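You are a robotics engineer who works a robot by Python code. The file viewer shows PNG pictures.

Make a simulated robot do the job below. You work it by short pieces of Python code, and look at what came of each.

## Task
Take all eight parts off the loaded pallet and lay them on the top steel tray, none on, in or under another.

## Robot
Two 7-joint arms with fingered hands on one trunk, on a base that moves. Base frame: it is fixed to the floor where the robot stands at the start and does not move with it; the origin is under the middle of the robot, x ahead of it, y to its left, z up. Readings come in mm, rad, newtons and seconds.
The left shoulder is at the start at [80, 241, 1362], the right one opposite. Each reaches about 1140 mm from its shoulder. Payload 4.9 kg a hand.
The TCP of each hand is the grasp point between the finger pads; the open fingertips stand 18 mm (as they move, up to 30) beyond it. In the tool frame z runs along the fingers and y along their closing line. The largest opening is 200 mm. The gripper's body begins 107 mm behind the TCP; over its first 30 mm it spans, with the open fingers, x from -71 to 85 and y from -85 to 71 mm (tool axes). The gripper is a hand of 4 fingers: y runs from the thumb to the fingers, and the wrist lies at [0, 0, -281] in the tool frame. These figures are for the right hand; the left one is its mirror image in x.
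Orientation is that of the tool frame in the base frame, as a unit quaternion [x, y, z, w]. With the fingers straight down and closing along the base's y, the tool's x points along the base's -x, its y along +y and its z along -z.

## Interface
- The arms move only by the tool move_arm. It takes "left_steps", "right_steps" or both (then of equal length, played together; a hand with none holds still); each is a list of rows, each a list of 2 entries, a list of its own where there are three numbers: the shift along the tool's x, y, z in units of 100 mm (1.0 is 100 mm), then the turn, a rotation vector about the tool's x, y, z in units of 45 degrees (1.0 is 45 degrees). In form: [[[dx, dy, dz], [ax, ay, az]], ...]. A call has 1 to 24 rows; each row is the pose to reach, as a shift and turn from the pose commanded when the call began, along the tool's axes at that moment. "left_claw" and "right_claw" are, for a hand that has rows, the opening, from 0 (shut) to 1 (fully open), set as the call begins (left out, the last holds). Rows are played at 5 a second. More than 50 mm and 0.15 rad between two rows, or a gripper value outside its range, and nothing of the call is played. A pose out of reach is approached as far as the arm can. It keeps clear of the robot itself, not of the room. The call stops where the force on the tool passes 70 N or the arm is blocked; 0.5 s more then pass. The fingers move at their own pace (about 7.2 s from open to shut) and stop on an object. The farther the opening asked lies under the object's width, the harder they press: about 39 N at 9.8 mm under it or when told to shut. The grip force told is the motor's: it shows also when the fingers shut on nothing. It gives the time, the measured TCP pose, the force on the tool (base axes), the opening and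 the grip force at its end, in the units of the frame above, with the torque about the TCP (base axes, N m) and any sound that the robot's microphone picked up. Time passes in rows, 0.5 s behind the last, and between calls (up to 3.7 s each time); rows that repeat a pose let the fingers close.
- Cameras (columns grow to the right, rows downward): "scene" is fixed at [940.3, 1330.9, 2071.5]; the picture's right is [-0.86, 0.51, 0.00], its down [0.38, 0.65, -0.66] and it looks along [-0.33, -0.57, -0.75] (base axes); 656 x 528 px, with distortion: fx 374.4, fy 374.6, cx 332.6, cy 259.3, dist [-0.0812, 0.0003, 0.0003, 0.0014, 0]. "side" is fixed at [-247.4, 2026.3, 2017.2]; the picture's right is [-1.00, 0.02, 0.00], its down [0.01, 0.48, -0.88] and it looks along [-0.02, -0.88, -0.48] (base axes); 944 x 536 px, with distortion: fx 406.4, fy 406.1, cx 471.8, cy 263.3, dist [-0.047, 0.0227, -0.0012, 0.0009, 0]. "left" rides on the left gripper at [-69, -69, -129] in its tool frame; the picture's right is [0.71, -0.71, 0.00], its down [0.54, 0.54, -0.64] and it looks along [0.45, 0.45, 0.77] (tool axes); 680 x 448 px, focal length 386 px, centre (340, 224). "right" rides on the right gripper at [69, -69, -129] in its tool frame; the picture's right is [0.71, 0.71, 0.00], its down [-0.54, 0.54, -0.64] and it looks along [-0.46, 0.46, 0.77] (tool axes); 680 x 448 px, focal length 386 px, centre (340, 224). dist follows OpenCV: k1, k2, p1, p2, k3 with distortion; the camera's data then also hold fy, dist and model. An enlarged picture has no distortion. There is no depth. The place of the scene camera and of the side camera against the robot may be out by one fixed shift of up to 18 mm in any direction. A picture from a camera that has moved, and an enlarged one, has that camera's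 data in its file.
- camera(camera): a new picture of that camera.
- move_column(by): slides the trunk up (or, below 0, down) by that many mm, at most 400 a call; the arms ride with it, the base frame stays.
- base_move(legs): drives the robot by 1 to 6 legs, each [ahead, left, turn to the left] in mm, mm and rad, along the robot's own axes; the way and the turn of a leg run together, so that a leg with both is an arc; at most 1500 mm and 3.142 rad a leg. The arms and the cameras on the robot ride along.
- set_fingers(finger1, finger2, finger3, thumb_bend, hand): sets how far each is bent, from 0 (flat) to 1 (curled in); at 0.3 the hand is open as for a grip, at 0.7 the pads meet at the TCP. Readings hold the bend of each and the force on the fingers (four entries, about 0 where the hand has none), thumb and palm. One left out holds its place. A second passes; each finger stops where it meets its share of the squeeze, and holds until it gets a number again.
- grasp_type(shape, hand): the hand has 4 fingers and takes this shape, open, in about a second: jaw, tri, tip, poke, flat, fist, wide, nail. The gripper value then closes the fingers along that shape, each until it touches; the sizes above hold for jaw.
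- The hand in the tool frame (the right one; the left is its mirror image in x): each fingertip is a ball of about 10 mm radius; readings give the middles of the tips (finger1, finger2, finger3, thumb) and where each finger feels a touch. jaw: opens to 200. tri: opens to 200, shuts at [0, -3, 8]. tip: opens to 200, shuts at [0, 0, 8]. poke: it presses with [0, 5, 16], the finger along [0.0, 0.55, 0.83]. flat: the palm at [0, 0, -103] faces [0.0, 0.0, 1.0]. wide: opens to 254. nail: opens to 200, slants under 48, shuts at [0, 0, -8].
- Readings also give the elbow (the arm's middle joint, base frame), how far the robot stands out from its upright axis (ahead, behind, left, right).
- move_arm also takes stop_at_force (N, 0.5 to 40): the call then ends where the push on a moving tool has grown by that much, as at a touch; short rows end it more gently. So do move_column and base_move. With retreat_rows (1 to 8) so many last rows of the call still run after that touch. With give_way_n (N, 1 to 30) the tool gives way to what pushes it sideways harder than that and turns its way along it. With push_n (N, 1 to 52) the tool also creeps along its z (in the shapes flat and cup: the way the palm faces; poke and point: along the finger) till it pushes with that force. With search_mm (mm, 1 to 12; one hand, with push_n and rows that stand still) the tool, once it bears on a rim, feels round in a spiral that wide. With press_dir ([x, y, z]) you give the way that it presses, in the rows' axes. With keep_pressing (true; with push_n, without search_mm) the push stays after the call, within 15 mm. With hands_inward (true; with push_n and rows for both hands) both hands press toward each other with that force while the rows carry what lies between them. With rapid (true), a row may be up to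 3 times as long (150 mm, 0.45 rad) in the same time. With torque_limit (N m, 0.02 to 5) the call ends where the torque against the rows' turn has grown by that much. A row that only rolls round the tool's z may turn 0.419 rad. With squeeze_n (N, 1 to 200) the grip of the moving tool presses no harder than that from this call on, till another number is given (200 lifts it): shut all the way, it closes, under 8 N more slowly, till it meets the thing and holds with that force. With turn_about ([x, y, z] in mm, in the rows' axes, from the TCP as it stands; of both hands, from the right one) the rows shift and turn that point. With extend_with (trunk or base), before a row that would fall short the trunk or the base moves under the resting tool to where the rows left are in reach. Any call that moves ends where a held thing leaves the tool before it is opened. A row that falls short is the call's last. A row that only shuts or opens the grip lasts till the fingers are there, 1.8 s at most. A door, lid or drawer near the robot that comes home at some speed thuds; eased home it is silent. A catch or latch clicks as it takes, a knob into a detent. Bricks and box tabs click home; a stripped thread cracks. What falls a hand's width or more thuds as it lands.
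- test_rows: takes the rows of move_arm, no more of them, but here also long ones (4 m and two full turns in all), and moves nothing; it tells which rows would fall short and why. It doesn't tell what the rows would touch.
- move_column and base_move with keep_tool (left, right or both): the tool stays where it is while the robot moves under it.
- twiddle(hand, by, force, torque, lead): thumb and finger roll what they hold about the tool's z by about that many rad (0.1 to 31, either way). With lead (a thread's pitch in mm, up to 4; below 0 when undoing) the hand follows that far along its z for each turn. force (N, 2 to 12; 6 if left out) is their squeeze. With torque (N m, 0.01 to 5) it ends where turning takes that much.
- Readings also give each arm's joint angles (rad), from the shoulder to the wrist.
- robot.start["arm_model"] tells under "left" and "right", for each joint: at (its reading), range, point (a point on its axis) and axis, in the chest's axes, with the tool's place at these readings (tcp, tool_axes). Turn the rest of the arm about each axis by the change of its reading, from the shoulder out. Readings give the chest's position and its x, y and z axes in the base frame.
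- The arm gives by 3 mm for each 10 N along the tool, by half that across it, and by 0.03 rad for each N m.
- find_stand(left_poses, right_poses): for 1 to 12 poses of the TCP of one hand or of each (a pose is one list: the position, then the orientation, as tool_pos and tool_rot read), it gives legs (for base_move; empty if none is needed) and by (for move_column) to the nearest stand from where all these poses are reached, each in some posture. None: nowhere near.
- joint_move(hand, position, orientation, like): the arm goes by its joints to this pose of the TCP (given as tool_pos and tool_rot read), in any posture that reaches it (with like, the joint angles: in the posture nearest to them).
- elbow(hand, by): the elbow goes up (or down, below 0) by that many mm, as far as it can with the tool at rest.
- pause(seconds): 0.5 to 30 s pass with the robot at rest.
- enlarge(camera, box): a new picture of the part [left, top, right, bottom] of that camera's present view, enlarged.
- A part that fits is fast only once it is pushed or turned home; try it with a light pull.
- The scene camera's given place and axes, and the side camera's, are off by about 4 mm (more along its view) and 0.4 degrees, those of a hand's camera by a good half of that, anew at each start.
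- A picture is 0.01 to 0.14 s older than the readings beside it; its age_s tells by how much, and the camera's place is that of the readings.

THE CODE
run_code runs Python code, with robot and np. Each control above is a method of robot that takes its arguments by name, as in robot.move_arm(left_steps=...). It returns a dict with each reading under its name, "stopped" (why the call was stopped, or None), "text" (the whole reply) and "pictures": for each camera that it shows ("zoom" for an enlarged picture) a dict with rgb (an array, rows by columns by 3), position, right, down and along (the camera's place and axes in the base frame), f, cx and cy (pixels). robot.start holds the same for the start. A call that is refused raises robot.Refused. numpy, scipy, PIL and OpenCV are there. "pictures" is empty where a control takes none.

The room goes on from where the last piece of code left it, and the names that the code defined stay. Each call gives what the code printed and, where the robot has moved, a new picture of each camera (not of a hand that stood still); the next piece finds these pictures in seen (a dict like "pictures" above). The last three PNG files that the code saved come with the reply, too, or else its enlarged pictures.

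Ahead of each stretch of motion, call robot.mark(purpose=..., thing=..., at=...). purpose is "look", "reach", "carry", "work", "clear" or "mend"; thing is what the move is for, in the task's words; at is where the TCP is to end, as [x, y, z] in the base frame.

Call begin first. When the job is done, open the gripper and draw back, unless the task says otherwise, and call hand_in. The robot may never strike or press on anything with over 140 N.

Request:
begin()

```text
The code runs in /workdir/runs/start0.
time: 0.0
left_tool_pos: [455.7, 503.3, 1157.6]
left_tool_rot: [0.0, 1.0, -0.001, 0.0]
left_ft_force: [-0.1, 0.0, -0.1]
left_wrist_torque: [0.02, -0.02, -0.04]
left_width: 200.1
left_grasp_force: 0.0
left_shape: jaw
left_bend: [0.3, 0.3, 0.3, 0.3]
left_finger forces: [0.1, 0.1, 0.0, 0.0, 0.1, 0.0]
left_fingertips: [[-110.2, -0.3, 8.2], [0.7, 110.4, 7.3], [109.9, 0.3, 8.2], [0.4, -109.9, 7.6]]
left_joint angles: [1.571, 1.316, -1.206, 2.215, 1.574, -2.011, 2.169]
left_elbow: [118.1, 674.8, 1263.3]
right_tool_pos: [638.8, -582.8, 1159.6]
right_tool_rot: [0.0, 1.0, -0.001, -0.001]
right_ft_force: [0.5, -0.8, 0.0]
right_wrist_torque: [-0.04, 0.01, 0.03]
right_width: 199.5
right_grasp_force: 0.1
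right_shape: jaw
right_bend: [0.3, 0.3, 0.3, 0.3]
right_finger forces: [0.1, 0.1, 0.0, 0.1, 0.1, 0.1]
right_fingertips: [[108.8, 0.2, 7.9], [0.5, 108.8, 8.4], [-108.5, -0.3, 7.5], [-0.2, -110.3, 8.3]]
right_joint angles: [-0.222, 1.721, 1.552, 1.613, 1.422, 1.583, 0.178]
right_elbow: [519.6, -183.8, 1429.2]
trunk travel left (down, up): [-380.0, 460.0]
robot x, y, heading: [0.5, 1.4, 0.003]
stands out: [759.0, 300.0, 765.0, 703.0]
chest position: [6.1, 1.6, 1361.6]
chest axes: [[1.0, 0.0, -0.004], [0.0, 1.0, -0.0013], [0.004, 0.0013, 1.0]]
at 0 s; pictures: scene, right, left, side
```

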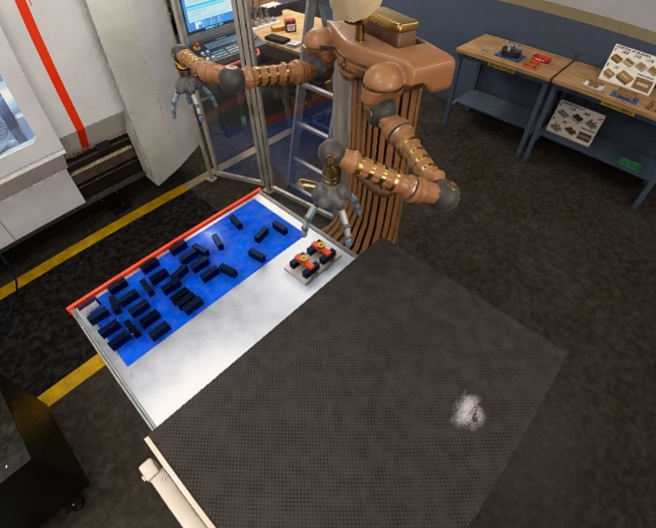

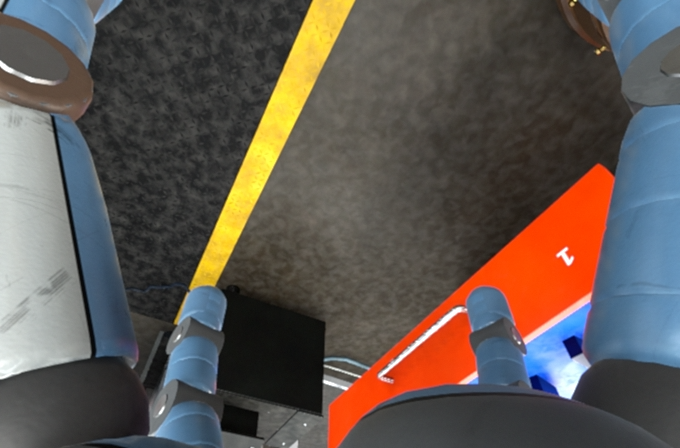

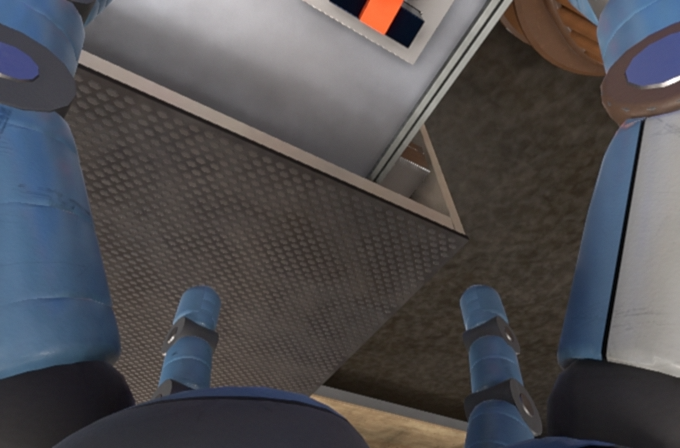

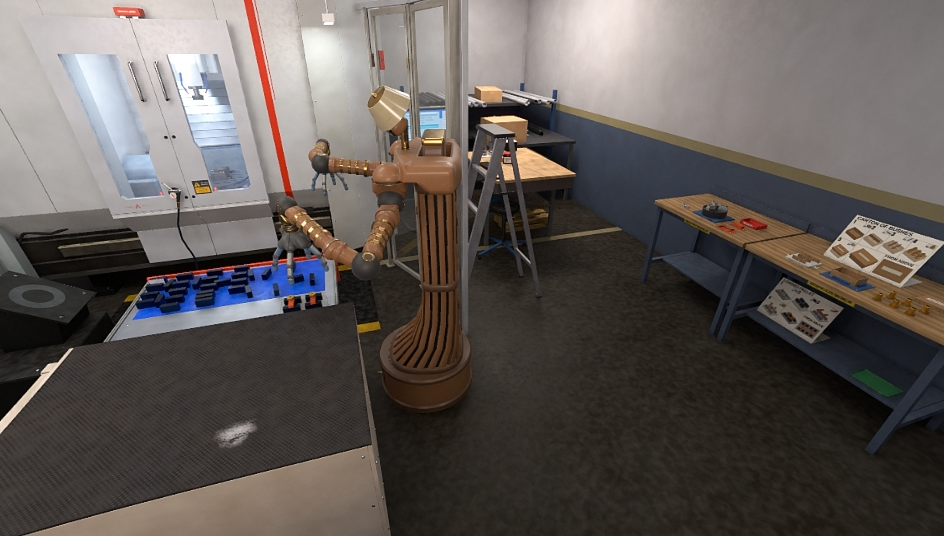

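```python
r=robot.enlarge(camera="scene", box=[260,210,370,300])
r2=robot.enlarge(camera="scene", box=[50,170,390,440])
r3=robot.enlarge(camera="side", box=[250,260,350,330])
print(robot.start.keys())
print(r['text'])
print({k:v for k,v in r['pictures']['zoom'].items() if k!='rgb'})
```

```text
dict_keys(['stopped', 'text', 'time', 'left_tool_pos', 'left_tool_rot', 'left_ft_force', 'left_wrist_torque', 'left_width', 'left_grasp_force', 'left_shape', 'left_bend', 'left_finger forces', 'left_fingertips', 'left_joint angles', 'left_elbow', 'right_tool_pos', 'right_tool_rot', 'right_ft_force', 'right_wrist_torque', 'right_width', 'right_grasp_force', 'right_shape', 'right_bend', 'right_finger forces', 'right_fingertips', 'right_joint angles', 'right_elbow', 'trunk travel left (down, up)', 'robot x, y, heading', 'stands out', 'chest position', 'chest axes', 'pictures', 'arm_model'])
5.84 times; it has an f, cx and cy of its own
{'position': array([ 940.3, 1330.9, 2071.5]), 'right': array([-0.863 ,  0.5052,  0.    ]), 'down': array([ 0.3789,  0.6473, -0.6614]), 'along': array([-0.3342, -0.5708, -0.75  ]), 'f': 2185.3, 'cx': 431.8, 'cy': 288.8, 'age_s': 0.109}
at 0 s; pictures: 002_zoom.png, 003_zoom.png, 004_zoom.png
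```

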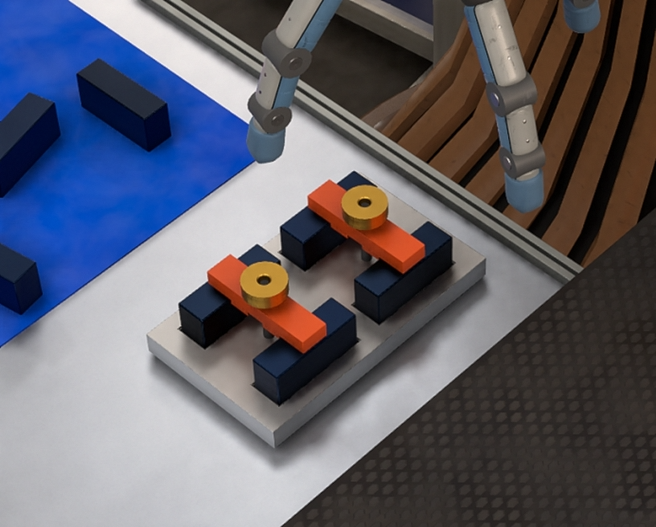

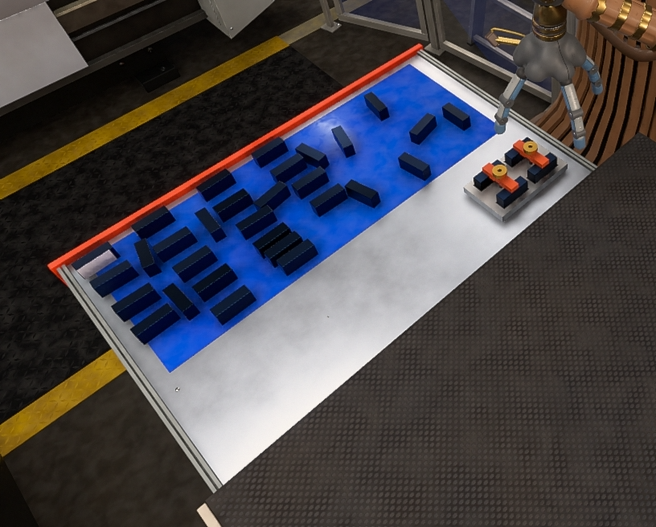

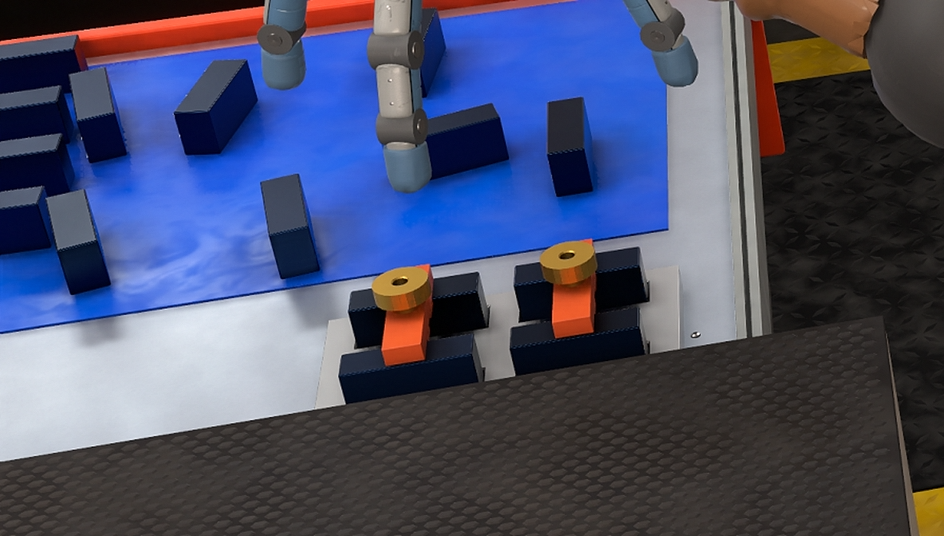

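```python
r=robot.enlarge(camera="side", box=[640,170,800,290])
r2=robot.enlarge(camera="side", box=[750,200,944,350])
r3=robot.enlarge(camera="side", box=[750,270,850,350])
```

```text
at 0 s; pictures: 005_zoom.png, 006_zoom.png, 007_zoom.png
```

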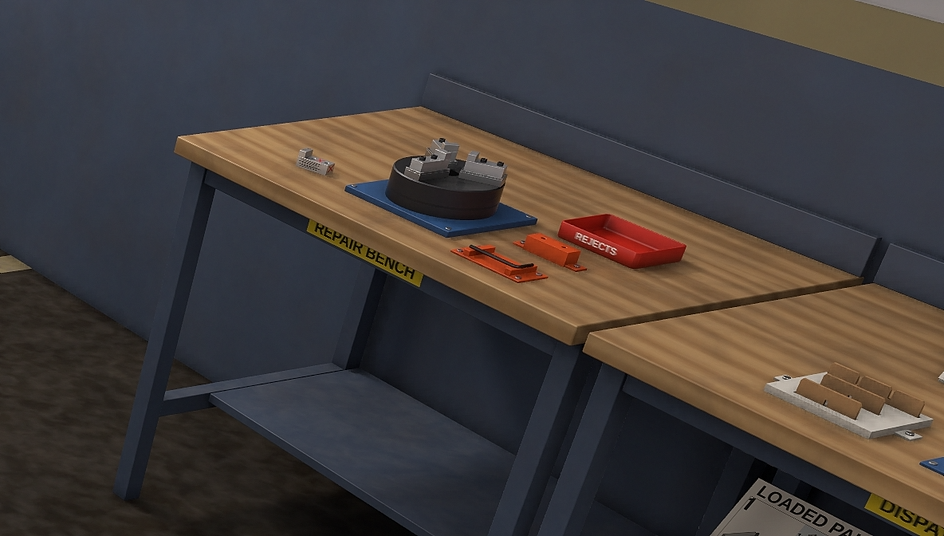

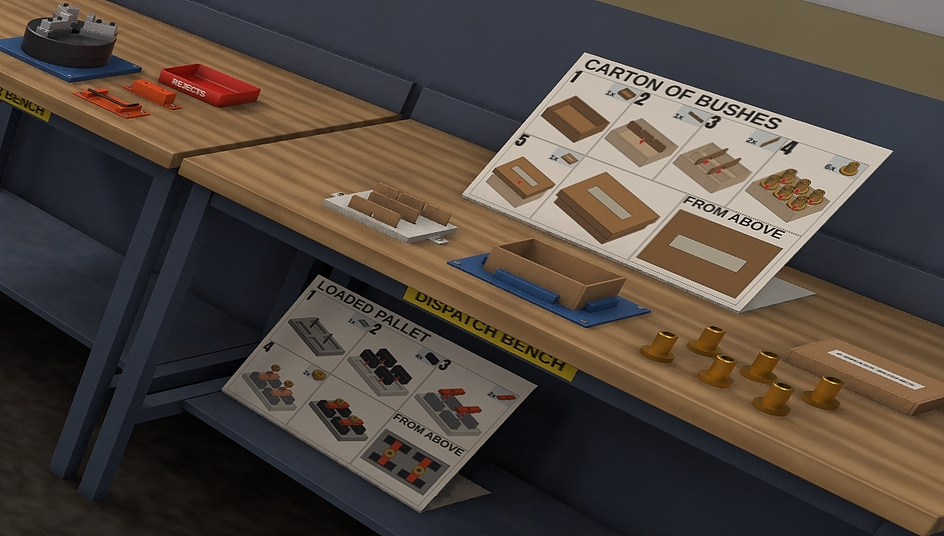

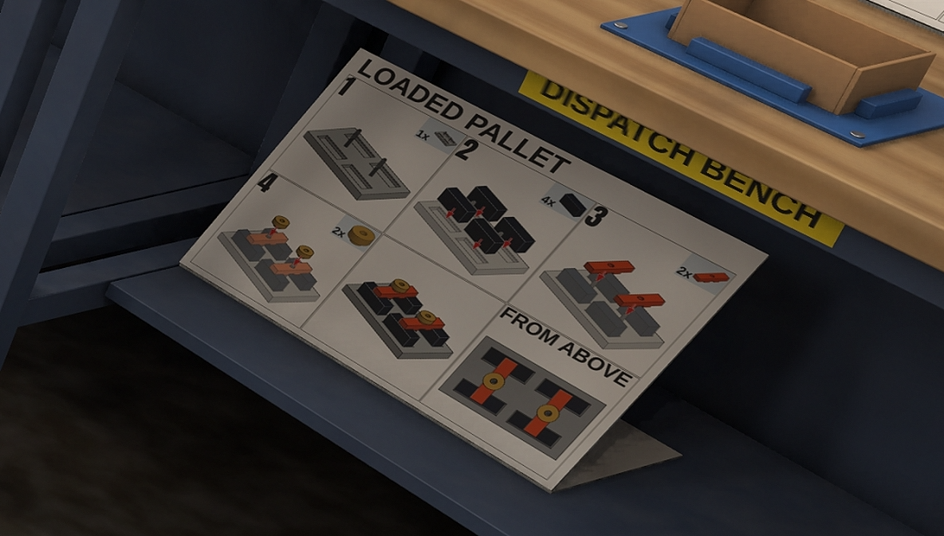

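```python
r=robot.enlarge(camera="scene", box=[530,85,620,155])
r2=robot.enlarge(camera="side", box=[400,60,600,260])
r3=robot.enlarge(camera="left", box=[280,0,480,130])
print(robot.start['arm_model'])
```

```text
{'left': {'at': [1.57045, 1.31528, -1.2055, 2.21552, 1.57516, -2.01132, 2.16979], 'range': [[-1.8675, 1.8675], [-1.15192, 2.16421], [-2.56563, 2.56563], [0.03491, 2.56563], [-2.86234, 2.86234], [-2.00713, 2.00713], [-3.00197, 3.00197]], 'point': [[74.1, 239.1, 111.1], [74.5, 239.2, 0.8], [74.7, 369.0, -33.0], [113.8, 675.7, -97.3], [235.4, 642.6, -40.0], [444.4, 499.4, 80.8], [444.9, 499.5, 10.8]], 'axis': [[-0.004, -0.0013, 1.0], [1.0, -0.0004, 0.004], [-0.0014, -0.9678, 0.2516], [0.3608, -0.2351, -0.9025], [-0.7445, 0.5102, -0.4305], [-0.5632, -0.8263, -0.0051], [-0.0067, -0.0016, 1.0]], 'slides': [False, False, False, False, False, False, False], 'tcp': [446.3, 499.8, -199.9], 'tool_axes': [[-1.0, -0.0007, -0.0067], [-0.0007, 1.0, 0.0016], [0.0067, 0.0016, -1.0]]}, 'right': {'at': [-0.22131, 1.72124, 1.55107, 1.61199, 1.42279, 1.58371, 0.1775], 'range': [[-1.8675, 1.8675], [-1.15192, 2.16421], [-2.56563, 2.56563], [0.03491, 2.56563], [-2.86234, 2.86234], [-2.00713, 2.00713], [-3.00197, 3.00197]], 'point': [[74.1, -242.8, 110.4], [74.5, -242.7, 0.1], [203.9, -213.6, 20.8], [514.6, -186.1, 69.8], [578.2, -308.8, 77.9], [627.8, -585.1, 81.4], [628.3, -585.0, 11.4]], 'axis': [[0.004, 0.0013, -1.0], [0.2195, -0.9756, -0.0004], [0.964, 0.2168, 0.154], [0.1544, 0.015, -0.9879], [0.1767, -0.9842, 0.0127], [0.9842, 0.1768, 0.0072], [0.0071, 0.0015, -1.0]], 'slides': [False, False, False, False, False, False, False], 'tcp': [629.8, -584.7, -199.3], 'tool_axes': [[-1.0, -0.0001, -0.0071], [-0.0001, 1.0, 0.0015], [0.0071, 0.0015, -1.0]]}}
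at 0 s; pictures: 008_zoom.png, 009_zoom.png, 010_zoom.png
```

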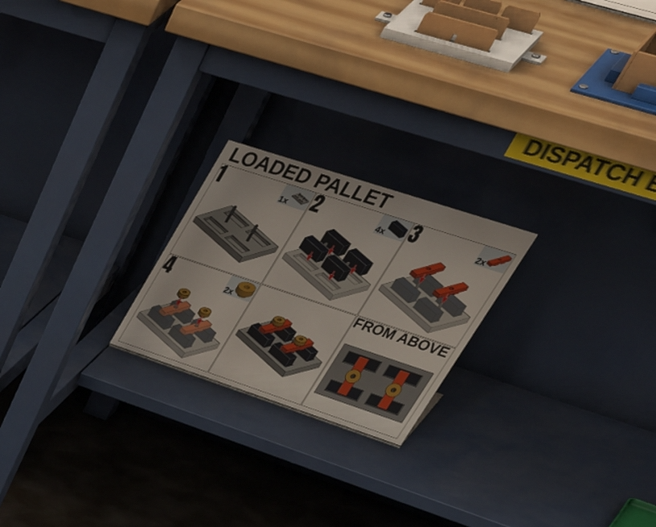

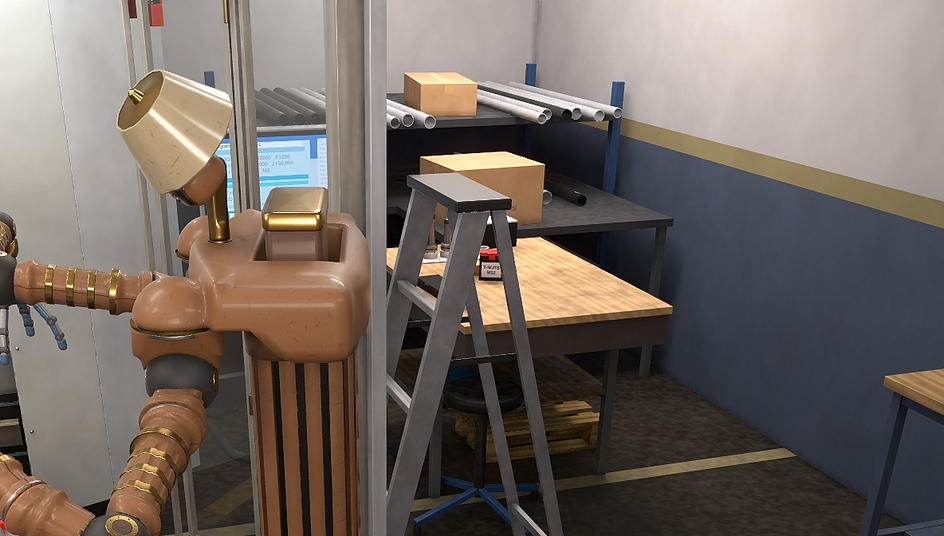

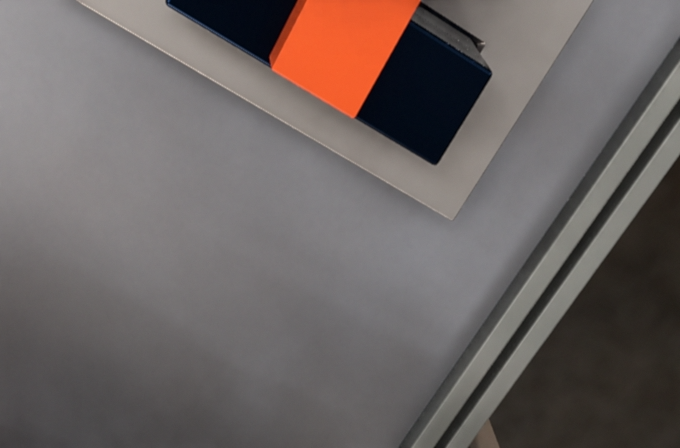

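```python
from PIL import Image, ImageDraw
import cv2
from scipy.spatial.transform import Rotation as Rot
def zoom(cam, box):
    return robot.enlarge(camera=cam, box=box)['pictures']['zoom']
def ray(p,u,v):
    d=np.array(p['along'])+np.array(p['right'])*(u-p['cx'])/p['f']+np.array(p['down'])*(v-p['cy'])/p.get('fy',p['f'])
    return np.array(p['position'],float), d/np.linalg.norm(d)
def onz(p,u,v,z):
    o,d=ray(p,u,v); return o+d*(z-o[2])/d[2]
def proj(p,X):
    d=np.array(X,float)-p['position']; z=d@p['along']
    return np.array([p['cx']+p['f']*(d@p['right'])/z, p['cy']+p.get('fy',p['f'])*(d@p['down'])/z]).T
def tri(*obs):
    A=np.zeros((3,3));b=np.zeros(3);R=[]
    for p,u,v in obs:
        o,d=ray(p,u,v);M=np.eye(3)-np.outer(d,d);A+=M;b+=M@o;R.append((o,M))
    X=np.linalg.solve(A,b)
    return X,[round(float(np.linalg.norm(M@(X-o))),1) for o,M in R]
def save(p,name,box=None,s=1,gamma=1.0):
    a=p['rgb'] if isinstance(p,dict) else p
    a=(255*(a/255.)**gamma).astype(np.uint8)
    im=Image.fromarray(a)
    if box: im=im.crop(box)
    im=im.resize((int(im.width*s),int(im.height*s)),Image.BICUBIC); im.save(name)
np.set_printoptions(precision=2,suppress=True)
A=zoom('scene',[275,228,350,288]); B=zoom('side',[272,283,336,319])
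print(A['f'],B['f'],A['rgb'].shape,B['rgb'].shape)
save(A,'a.png',s=2,gamma=0.7);save(B,'b.png',s=1.5,gamma=0.7)
S=zoom('side',[770,280,820,320]); save(S,'s.png',s=1.3,gamma=0.7)
```

```text
3266.8 5837.7 (527, 656, 3) (536, 944, 3)
at 0 s; pictures: a.png, b.png, s.png
```

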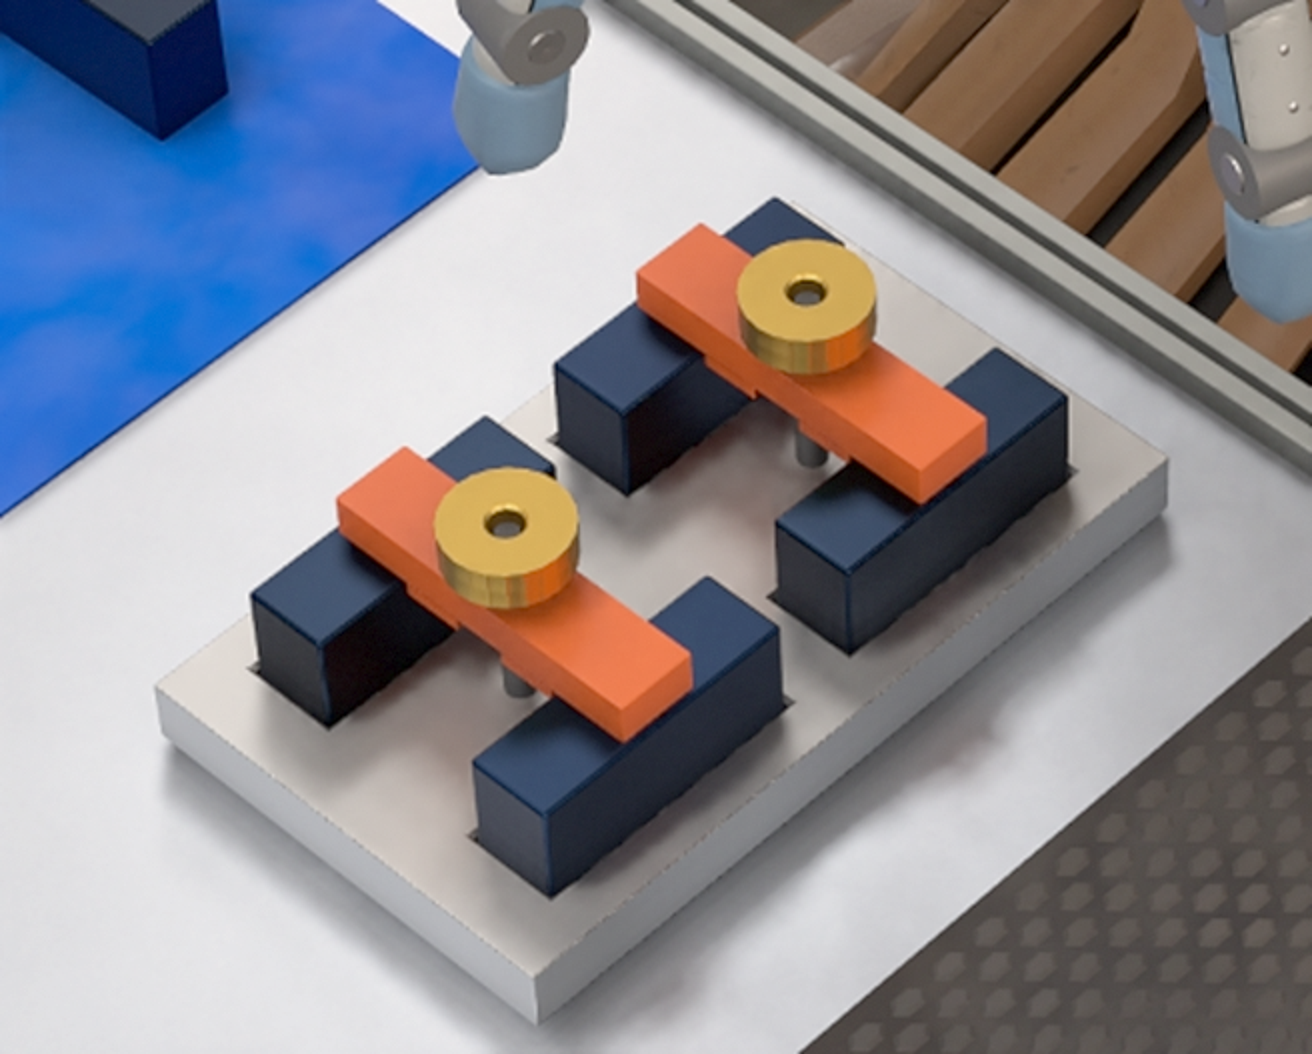

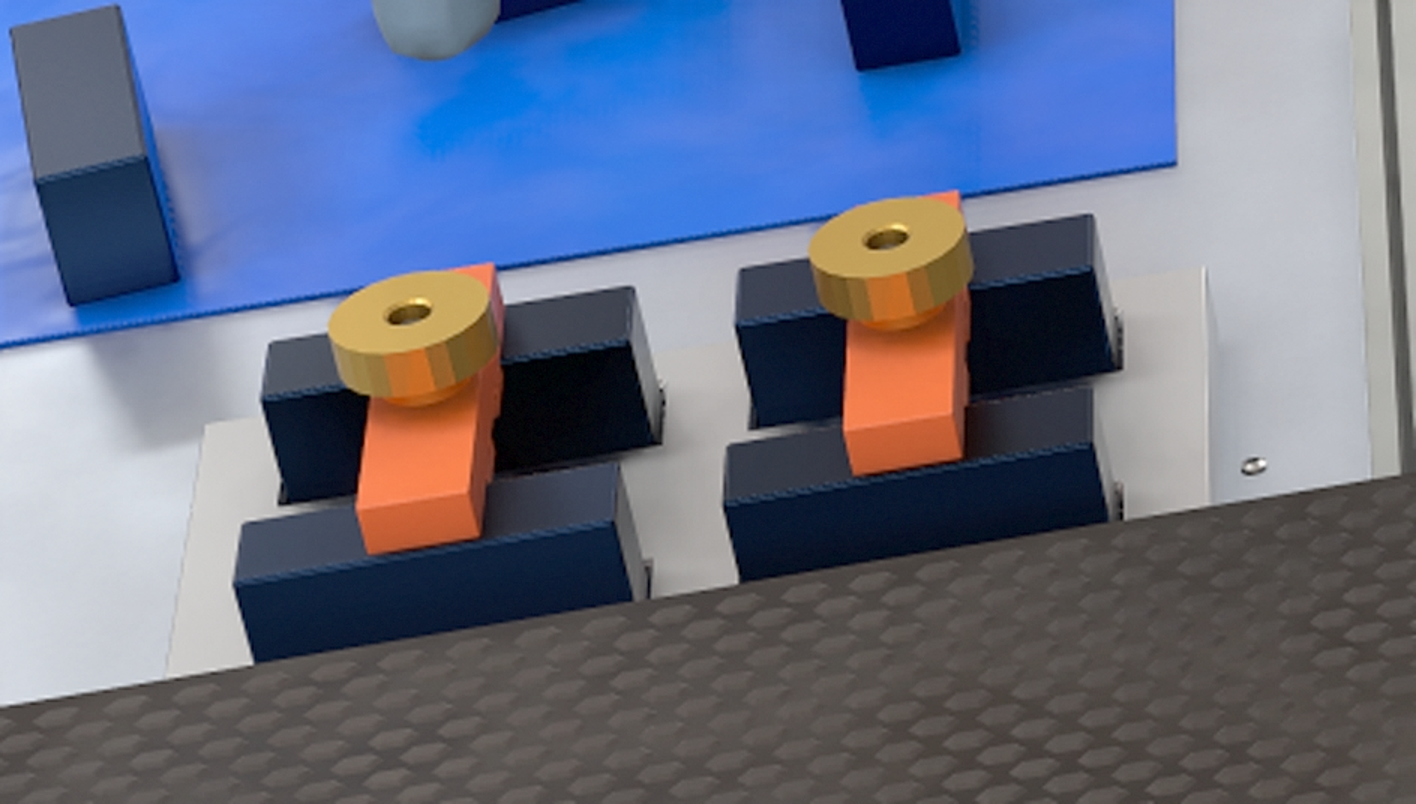

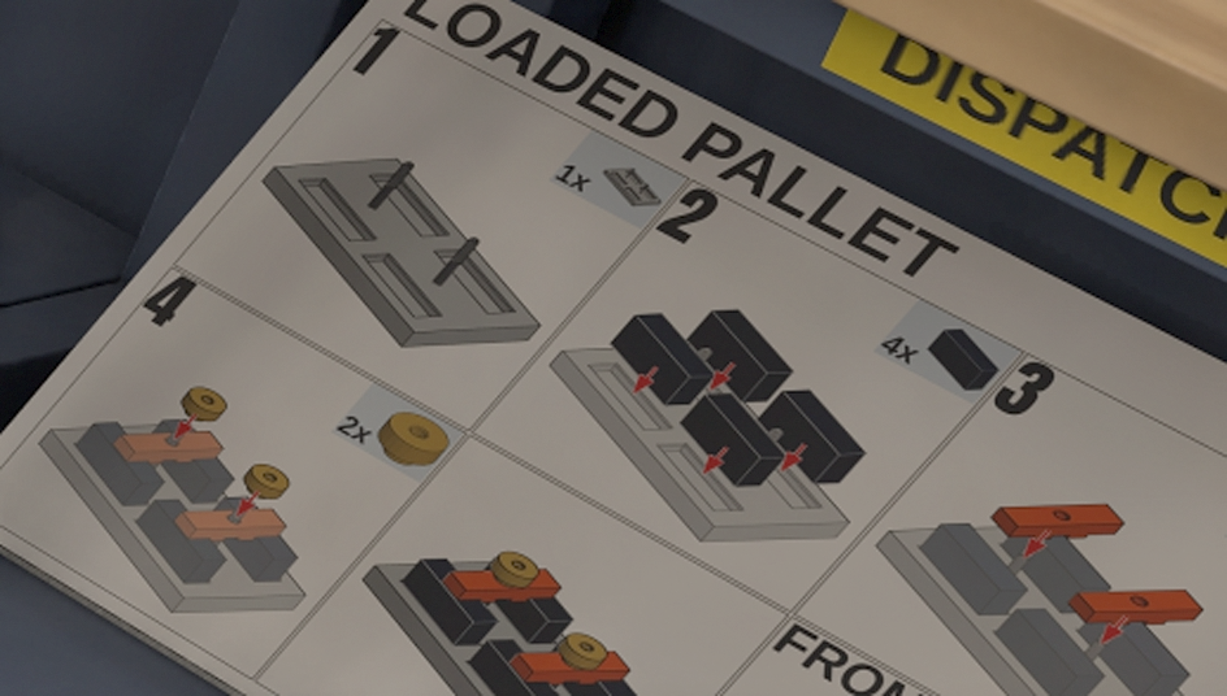

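```python
def ab(a,b): return tri((A,a[0]/2,a[1]/2),(B,b[0]/1.5,b[1]/1.5))
pts={'nutN':((806,291),(886,237)),'nutF':((506,522),(408,312)),
'strapN_+y_+x':((920,470),(845,434)),'strapN_+y_-x':((987,418),(955,416)),'strapN_-y_-x':((702,223),(959,191)),
'strapF_+y_+x':((622,711),(358,511)),'strapF_+y_-x':((692,655),(472,494)),'strapF_-y_-x':((405,446),(494,264)),
'bN+ +x+y':((848,571),(725,503)),'bN+ -x+y':((1067,398),(1093,443)),'bN+ +x-y':((777,521),(727,445)),
'bF+ +x+y':((547,816),(235,582)),'bF+ -x+y':((779,627),(615,520)),'bF+ +x-y':((474,762),(243,522)),'bF+ -x-y':((708,575),(619,463)),
'bN- +x+y':((624,413),(737,323)),'bN- +x-y':((555,365),(739,268)),'bN- -x-y':((776,197),(1092,213)),
'bF- +x+y':((322,645),(262,398)),'bF- +x-y':((251,595),(269,341)),'bF- -x-y':((486,415),(633,286)),'bF- -x+y':((555,466),(630,341)),
'pal +x-y':((155,686),(206,424)),'pal -x-y':((790,203),(1204,266))}
P={}
for k,(a,b) in pts.items():
    P[k],e=ab(a,b); print(k,P[k],e)
```

```text
nutN [462.14 422.82 988.78] [6.3, 6.3]
nutF [553.67 450.87 989.1 ] [6.1, 6.1]
strapN_+y_+x [459.04 469.28 969.84] [6.8, 6.8]
strapN_+y_-x [437.91 463.14 969.9 ] [6.8, 6.8]
strapN_-y_-x [464.52 376.31 970.79] [6.5, 6.5]
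strapF_+y_+x [550.6  497.7  970.46] [6.1, 6.1]
strapF_+y_-x [529.54 491.01 969.95] [6.2, 6.2]
strapF_-y_-x [556.32 404.   970.77] [6.3, 6.3]
bN+ +x+y [483.28 478.69 958.78] [6.6, 6.6]
bN+ -x+y [413.   457.06 957.95] [6.3, 6.3]
bN+ +x-y [489.93 457.69 959.22] [6.5, 6.5]
bF+ +x+y [574.81 507.25 959.41] [6.0, 6.0]
bF+ -x+y [504.43 484.74 958.5 ] [6.1, 6.1]
bF+ +x-y [581.55 485.6  959.49] [5.9, 5.9]
bF+ -x-y [510.93 463.46 958.67] [6.3, 6.3]
bN- +x+y [503.98 410.33 958.92] [6.4, 6.4]
bN- +x-y [510.73 389.07 959.25] [6.3, 6.3]
bN- -x-y [440.14 367.39 958.97] [6.6, 6.6]
bF- +x+y [595.5  438.72 959.61] [6.2, 6.2]
bF- +x-y [602.51 417.01 959.59] [5.9, 5.9]
bF- -x-y [531.78 394.94 958.91] [6.5, 6.5]
bF- -x+y [525.13 416.38 958.44] [6.3, 6.3]
pal +x-y [625.25 408.66 932.69] [6.1, 6.1]
pal -x-y [425.91 347.23 931.64] [6.8, 6.8]
at 0 s; pictures: none, as the robot has not moved
```

```python
st=robot.start
def tips(r,h):
    R=Rot.from_quat(r[h+'_tool_rot']); return np.array(r[h+'_tool_pos'])+R.apply(np.array(r[h+'_fingertips']))
C=zoom('scene',[285,175,375,255]); D=zoom('side',[255,235,335,295])
E=zoom('scene',[160,70,230,130]); F=zoom('side',[300,160,360,200])
def marks(p,name,Xs,s=1.5,rad=None,gamma=0.8):
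    a=(255*(p['rgb']/255.)**gamma).astype(np.uint8)
    im=Image.fromarray(a); im=im.resize((int(im.width*s),int(im.height*s)),Image.BICUBIC); d=ImageDraw.Draw(im)
    for i,X in enumerate(Xs):
        u,v=proj(p,X)*s
        r=3 if rad is None else rad*p['f']*s/((np.array(X)-p['position'])@p['along'])
        d.ellipse([u-r,v-r,u+r,v+r],outline=(0,255,0)); d.text((u+r,v),str(i),fill=(255,255,0))
    im.save(name)
marks(C,'c.png',tips(st,'left'),rad=10); marks(D,'d.png',tips(st,'left'),rad=10); marks(E,'e.png',tips(st,'right'),rad=10)
print(tips(st,'left'))
print([proj(C,x)*1.5 for x in tips(st,'left')]);print([proj(D,x)*1.5 for x in tips(st,'left')])
```

```text
[[ 565.9   502.98 1149.4 ]
 [ 455.    613.69 1150.08]
 [ 345.8   503.58 1149.4 ]
 [ 455.3   393.39 1150.22]]
[array([246.33, 639.04]), array([682.8 , 720.07]), array([775.09, 425.13]), array([372.  , 352.08])]
[array([449.61, 485.49]), array([668.52, 660.33]), array([1133.94,  478.81]), array([905.5 , 319.59])]
at 0 s; pictures: c.png, d.png, e.png
```

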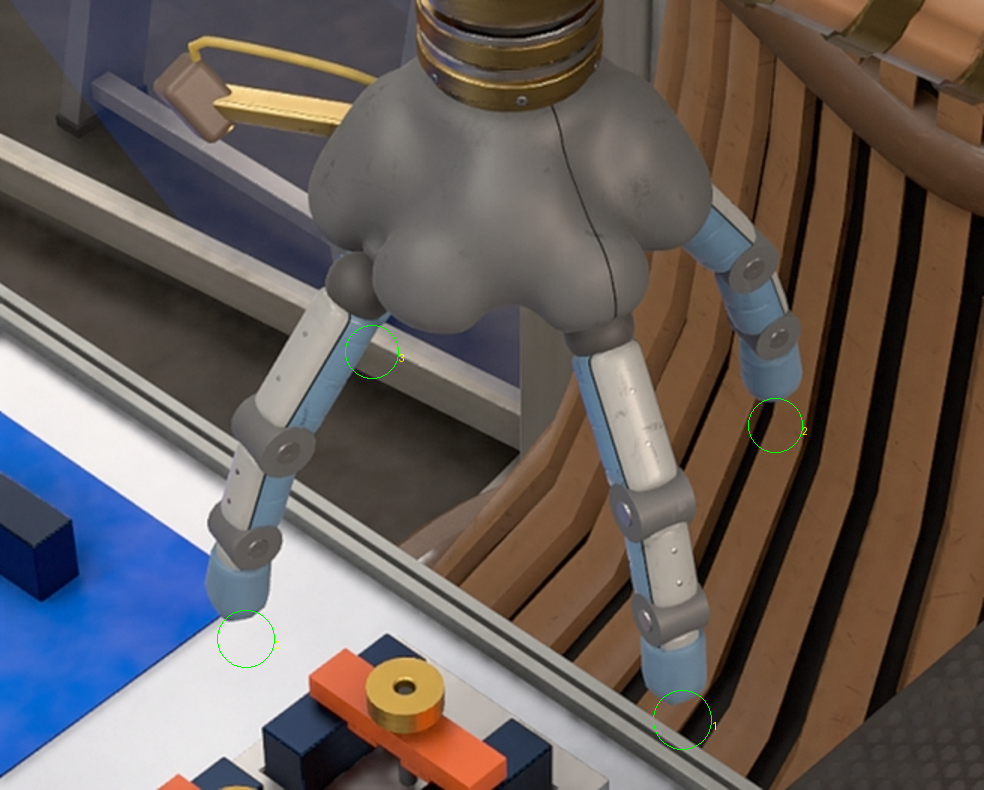

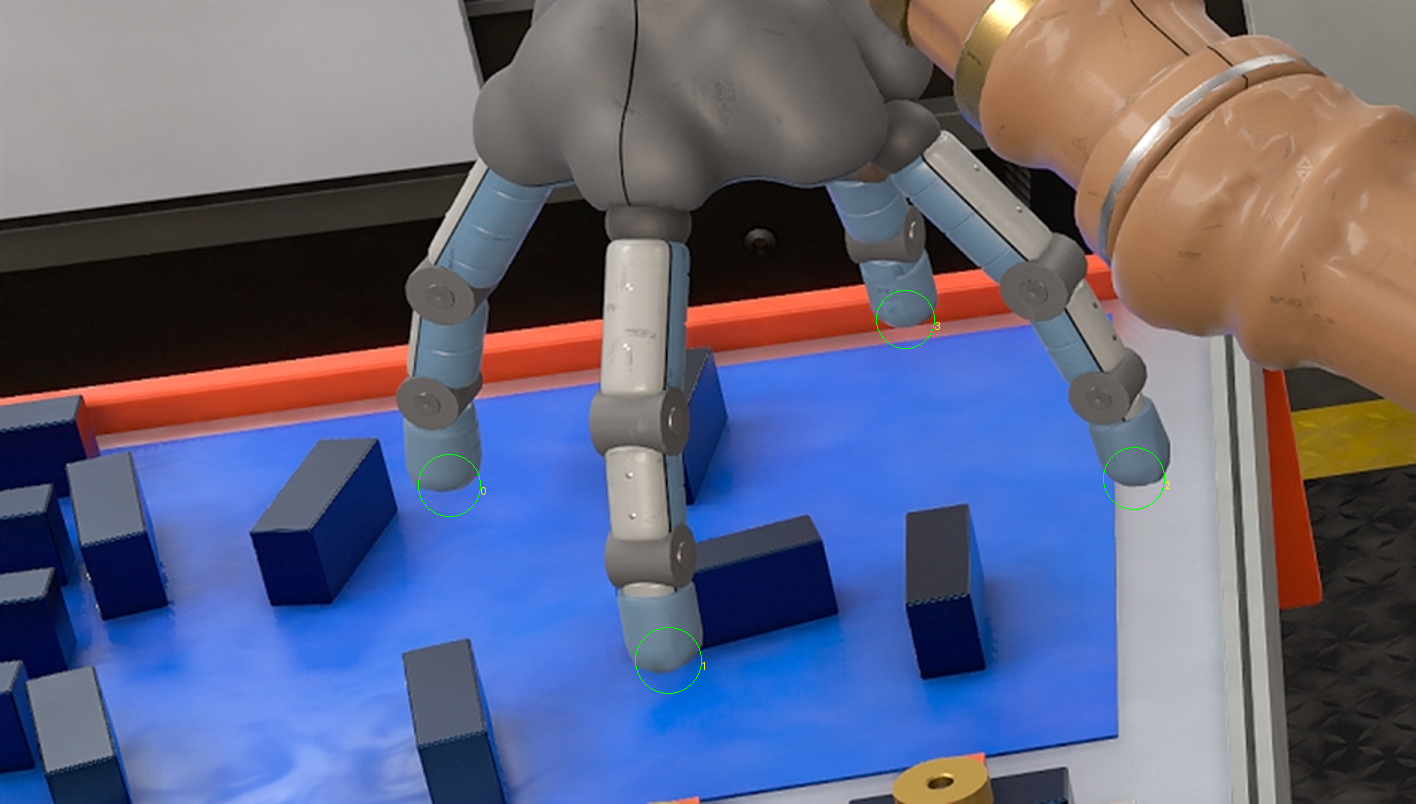

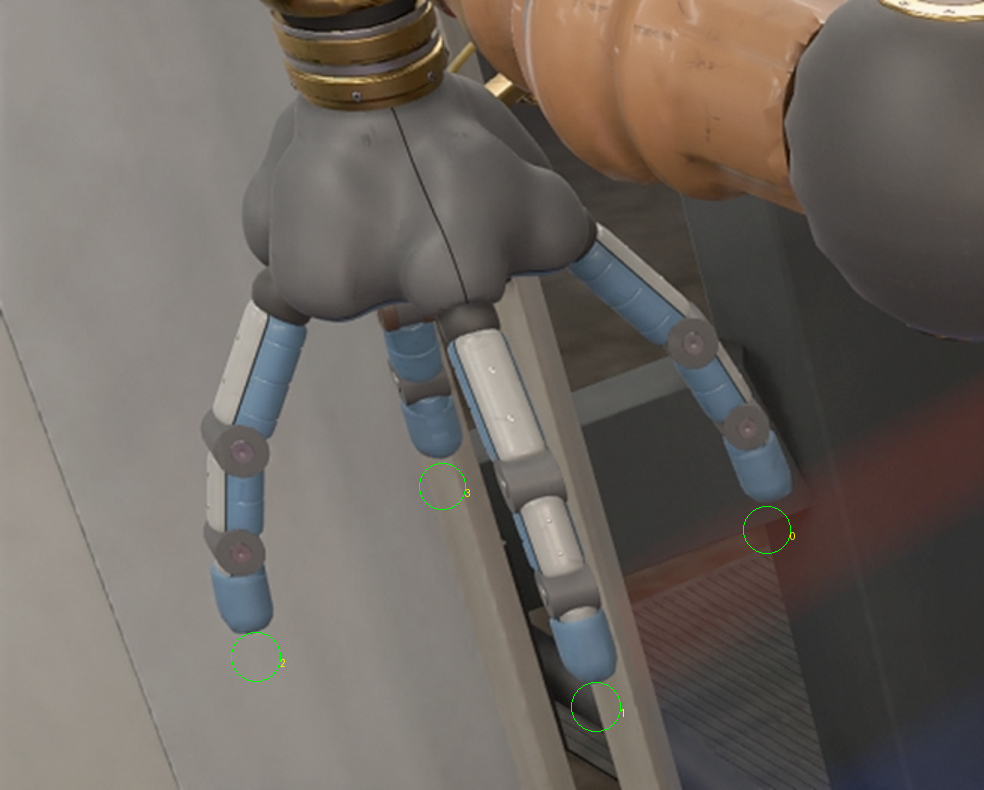

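```python
L0=zoom('left',[280,0,480,130]); L1=robot.camera(camera='left')['pictures']['left']
save(L0,'l0.png',s=2,gamma=0.6); save(L1,'l1.png',s=2,gamma=0.8)
marks(F,'f.png',tips(st,'right'),rad=10)
print({k:v for k,v in L1.items() if k!='rgb'})
```

```text
{'position': array([ 524. ,  432.5, 1287.7]), 'right': array([-0.71, -0.71,  0.  ]), 'down': array([-0.54,  0.54,  0.64]), 'along': array([-0.46,  0.45, -0.77]), 'f': 386.3, 'cx': 340.0, 'cy': 224.0, 'age_s': 0.124}
at 0 s; pictures: l0.png, l1.png, f.png
```

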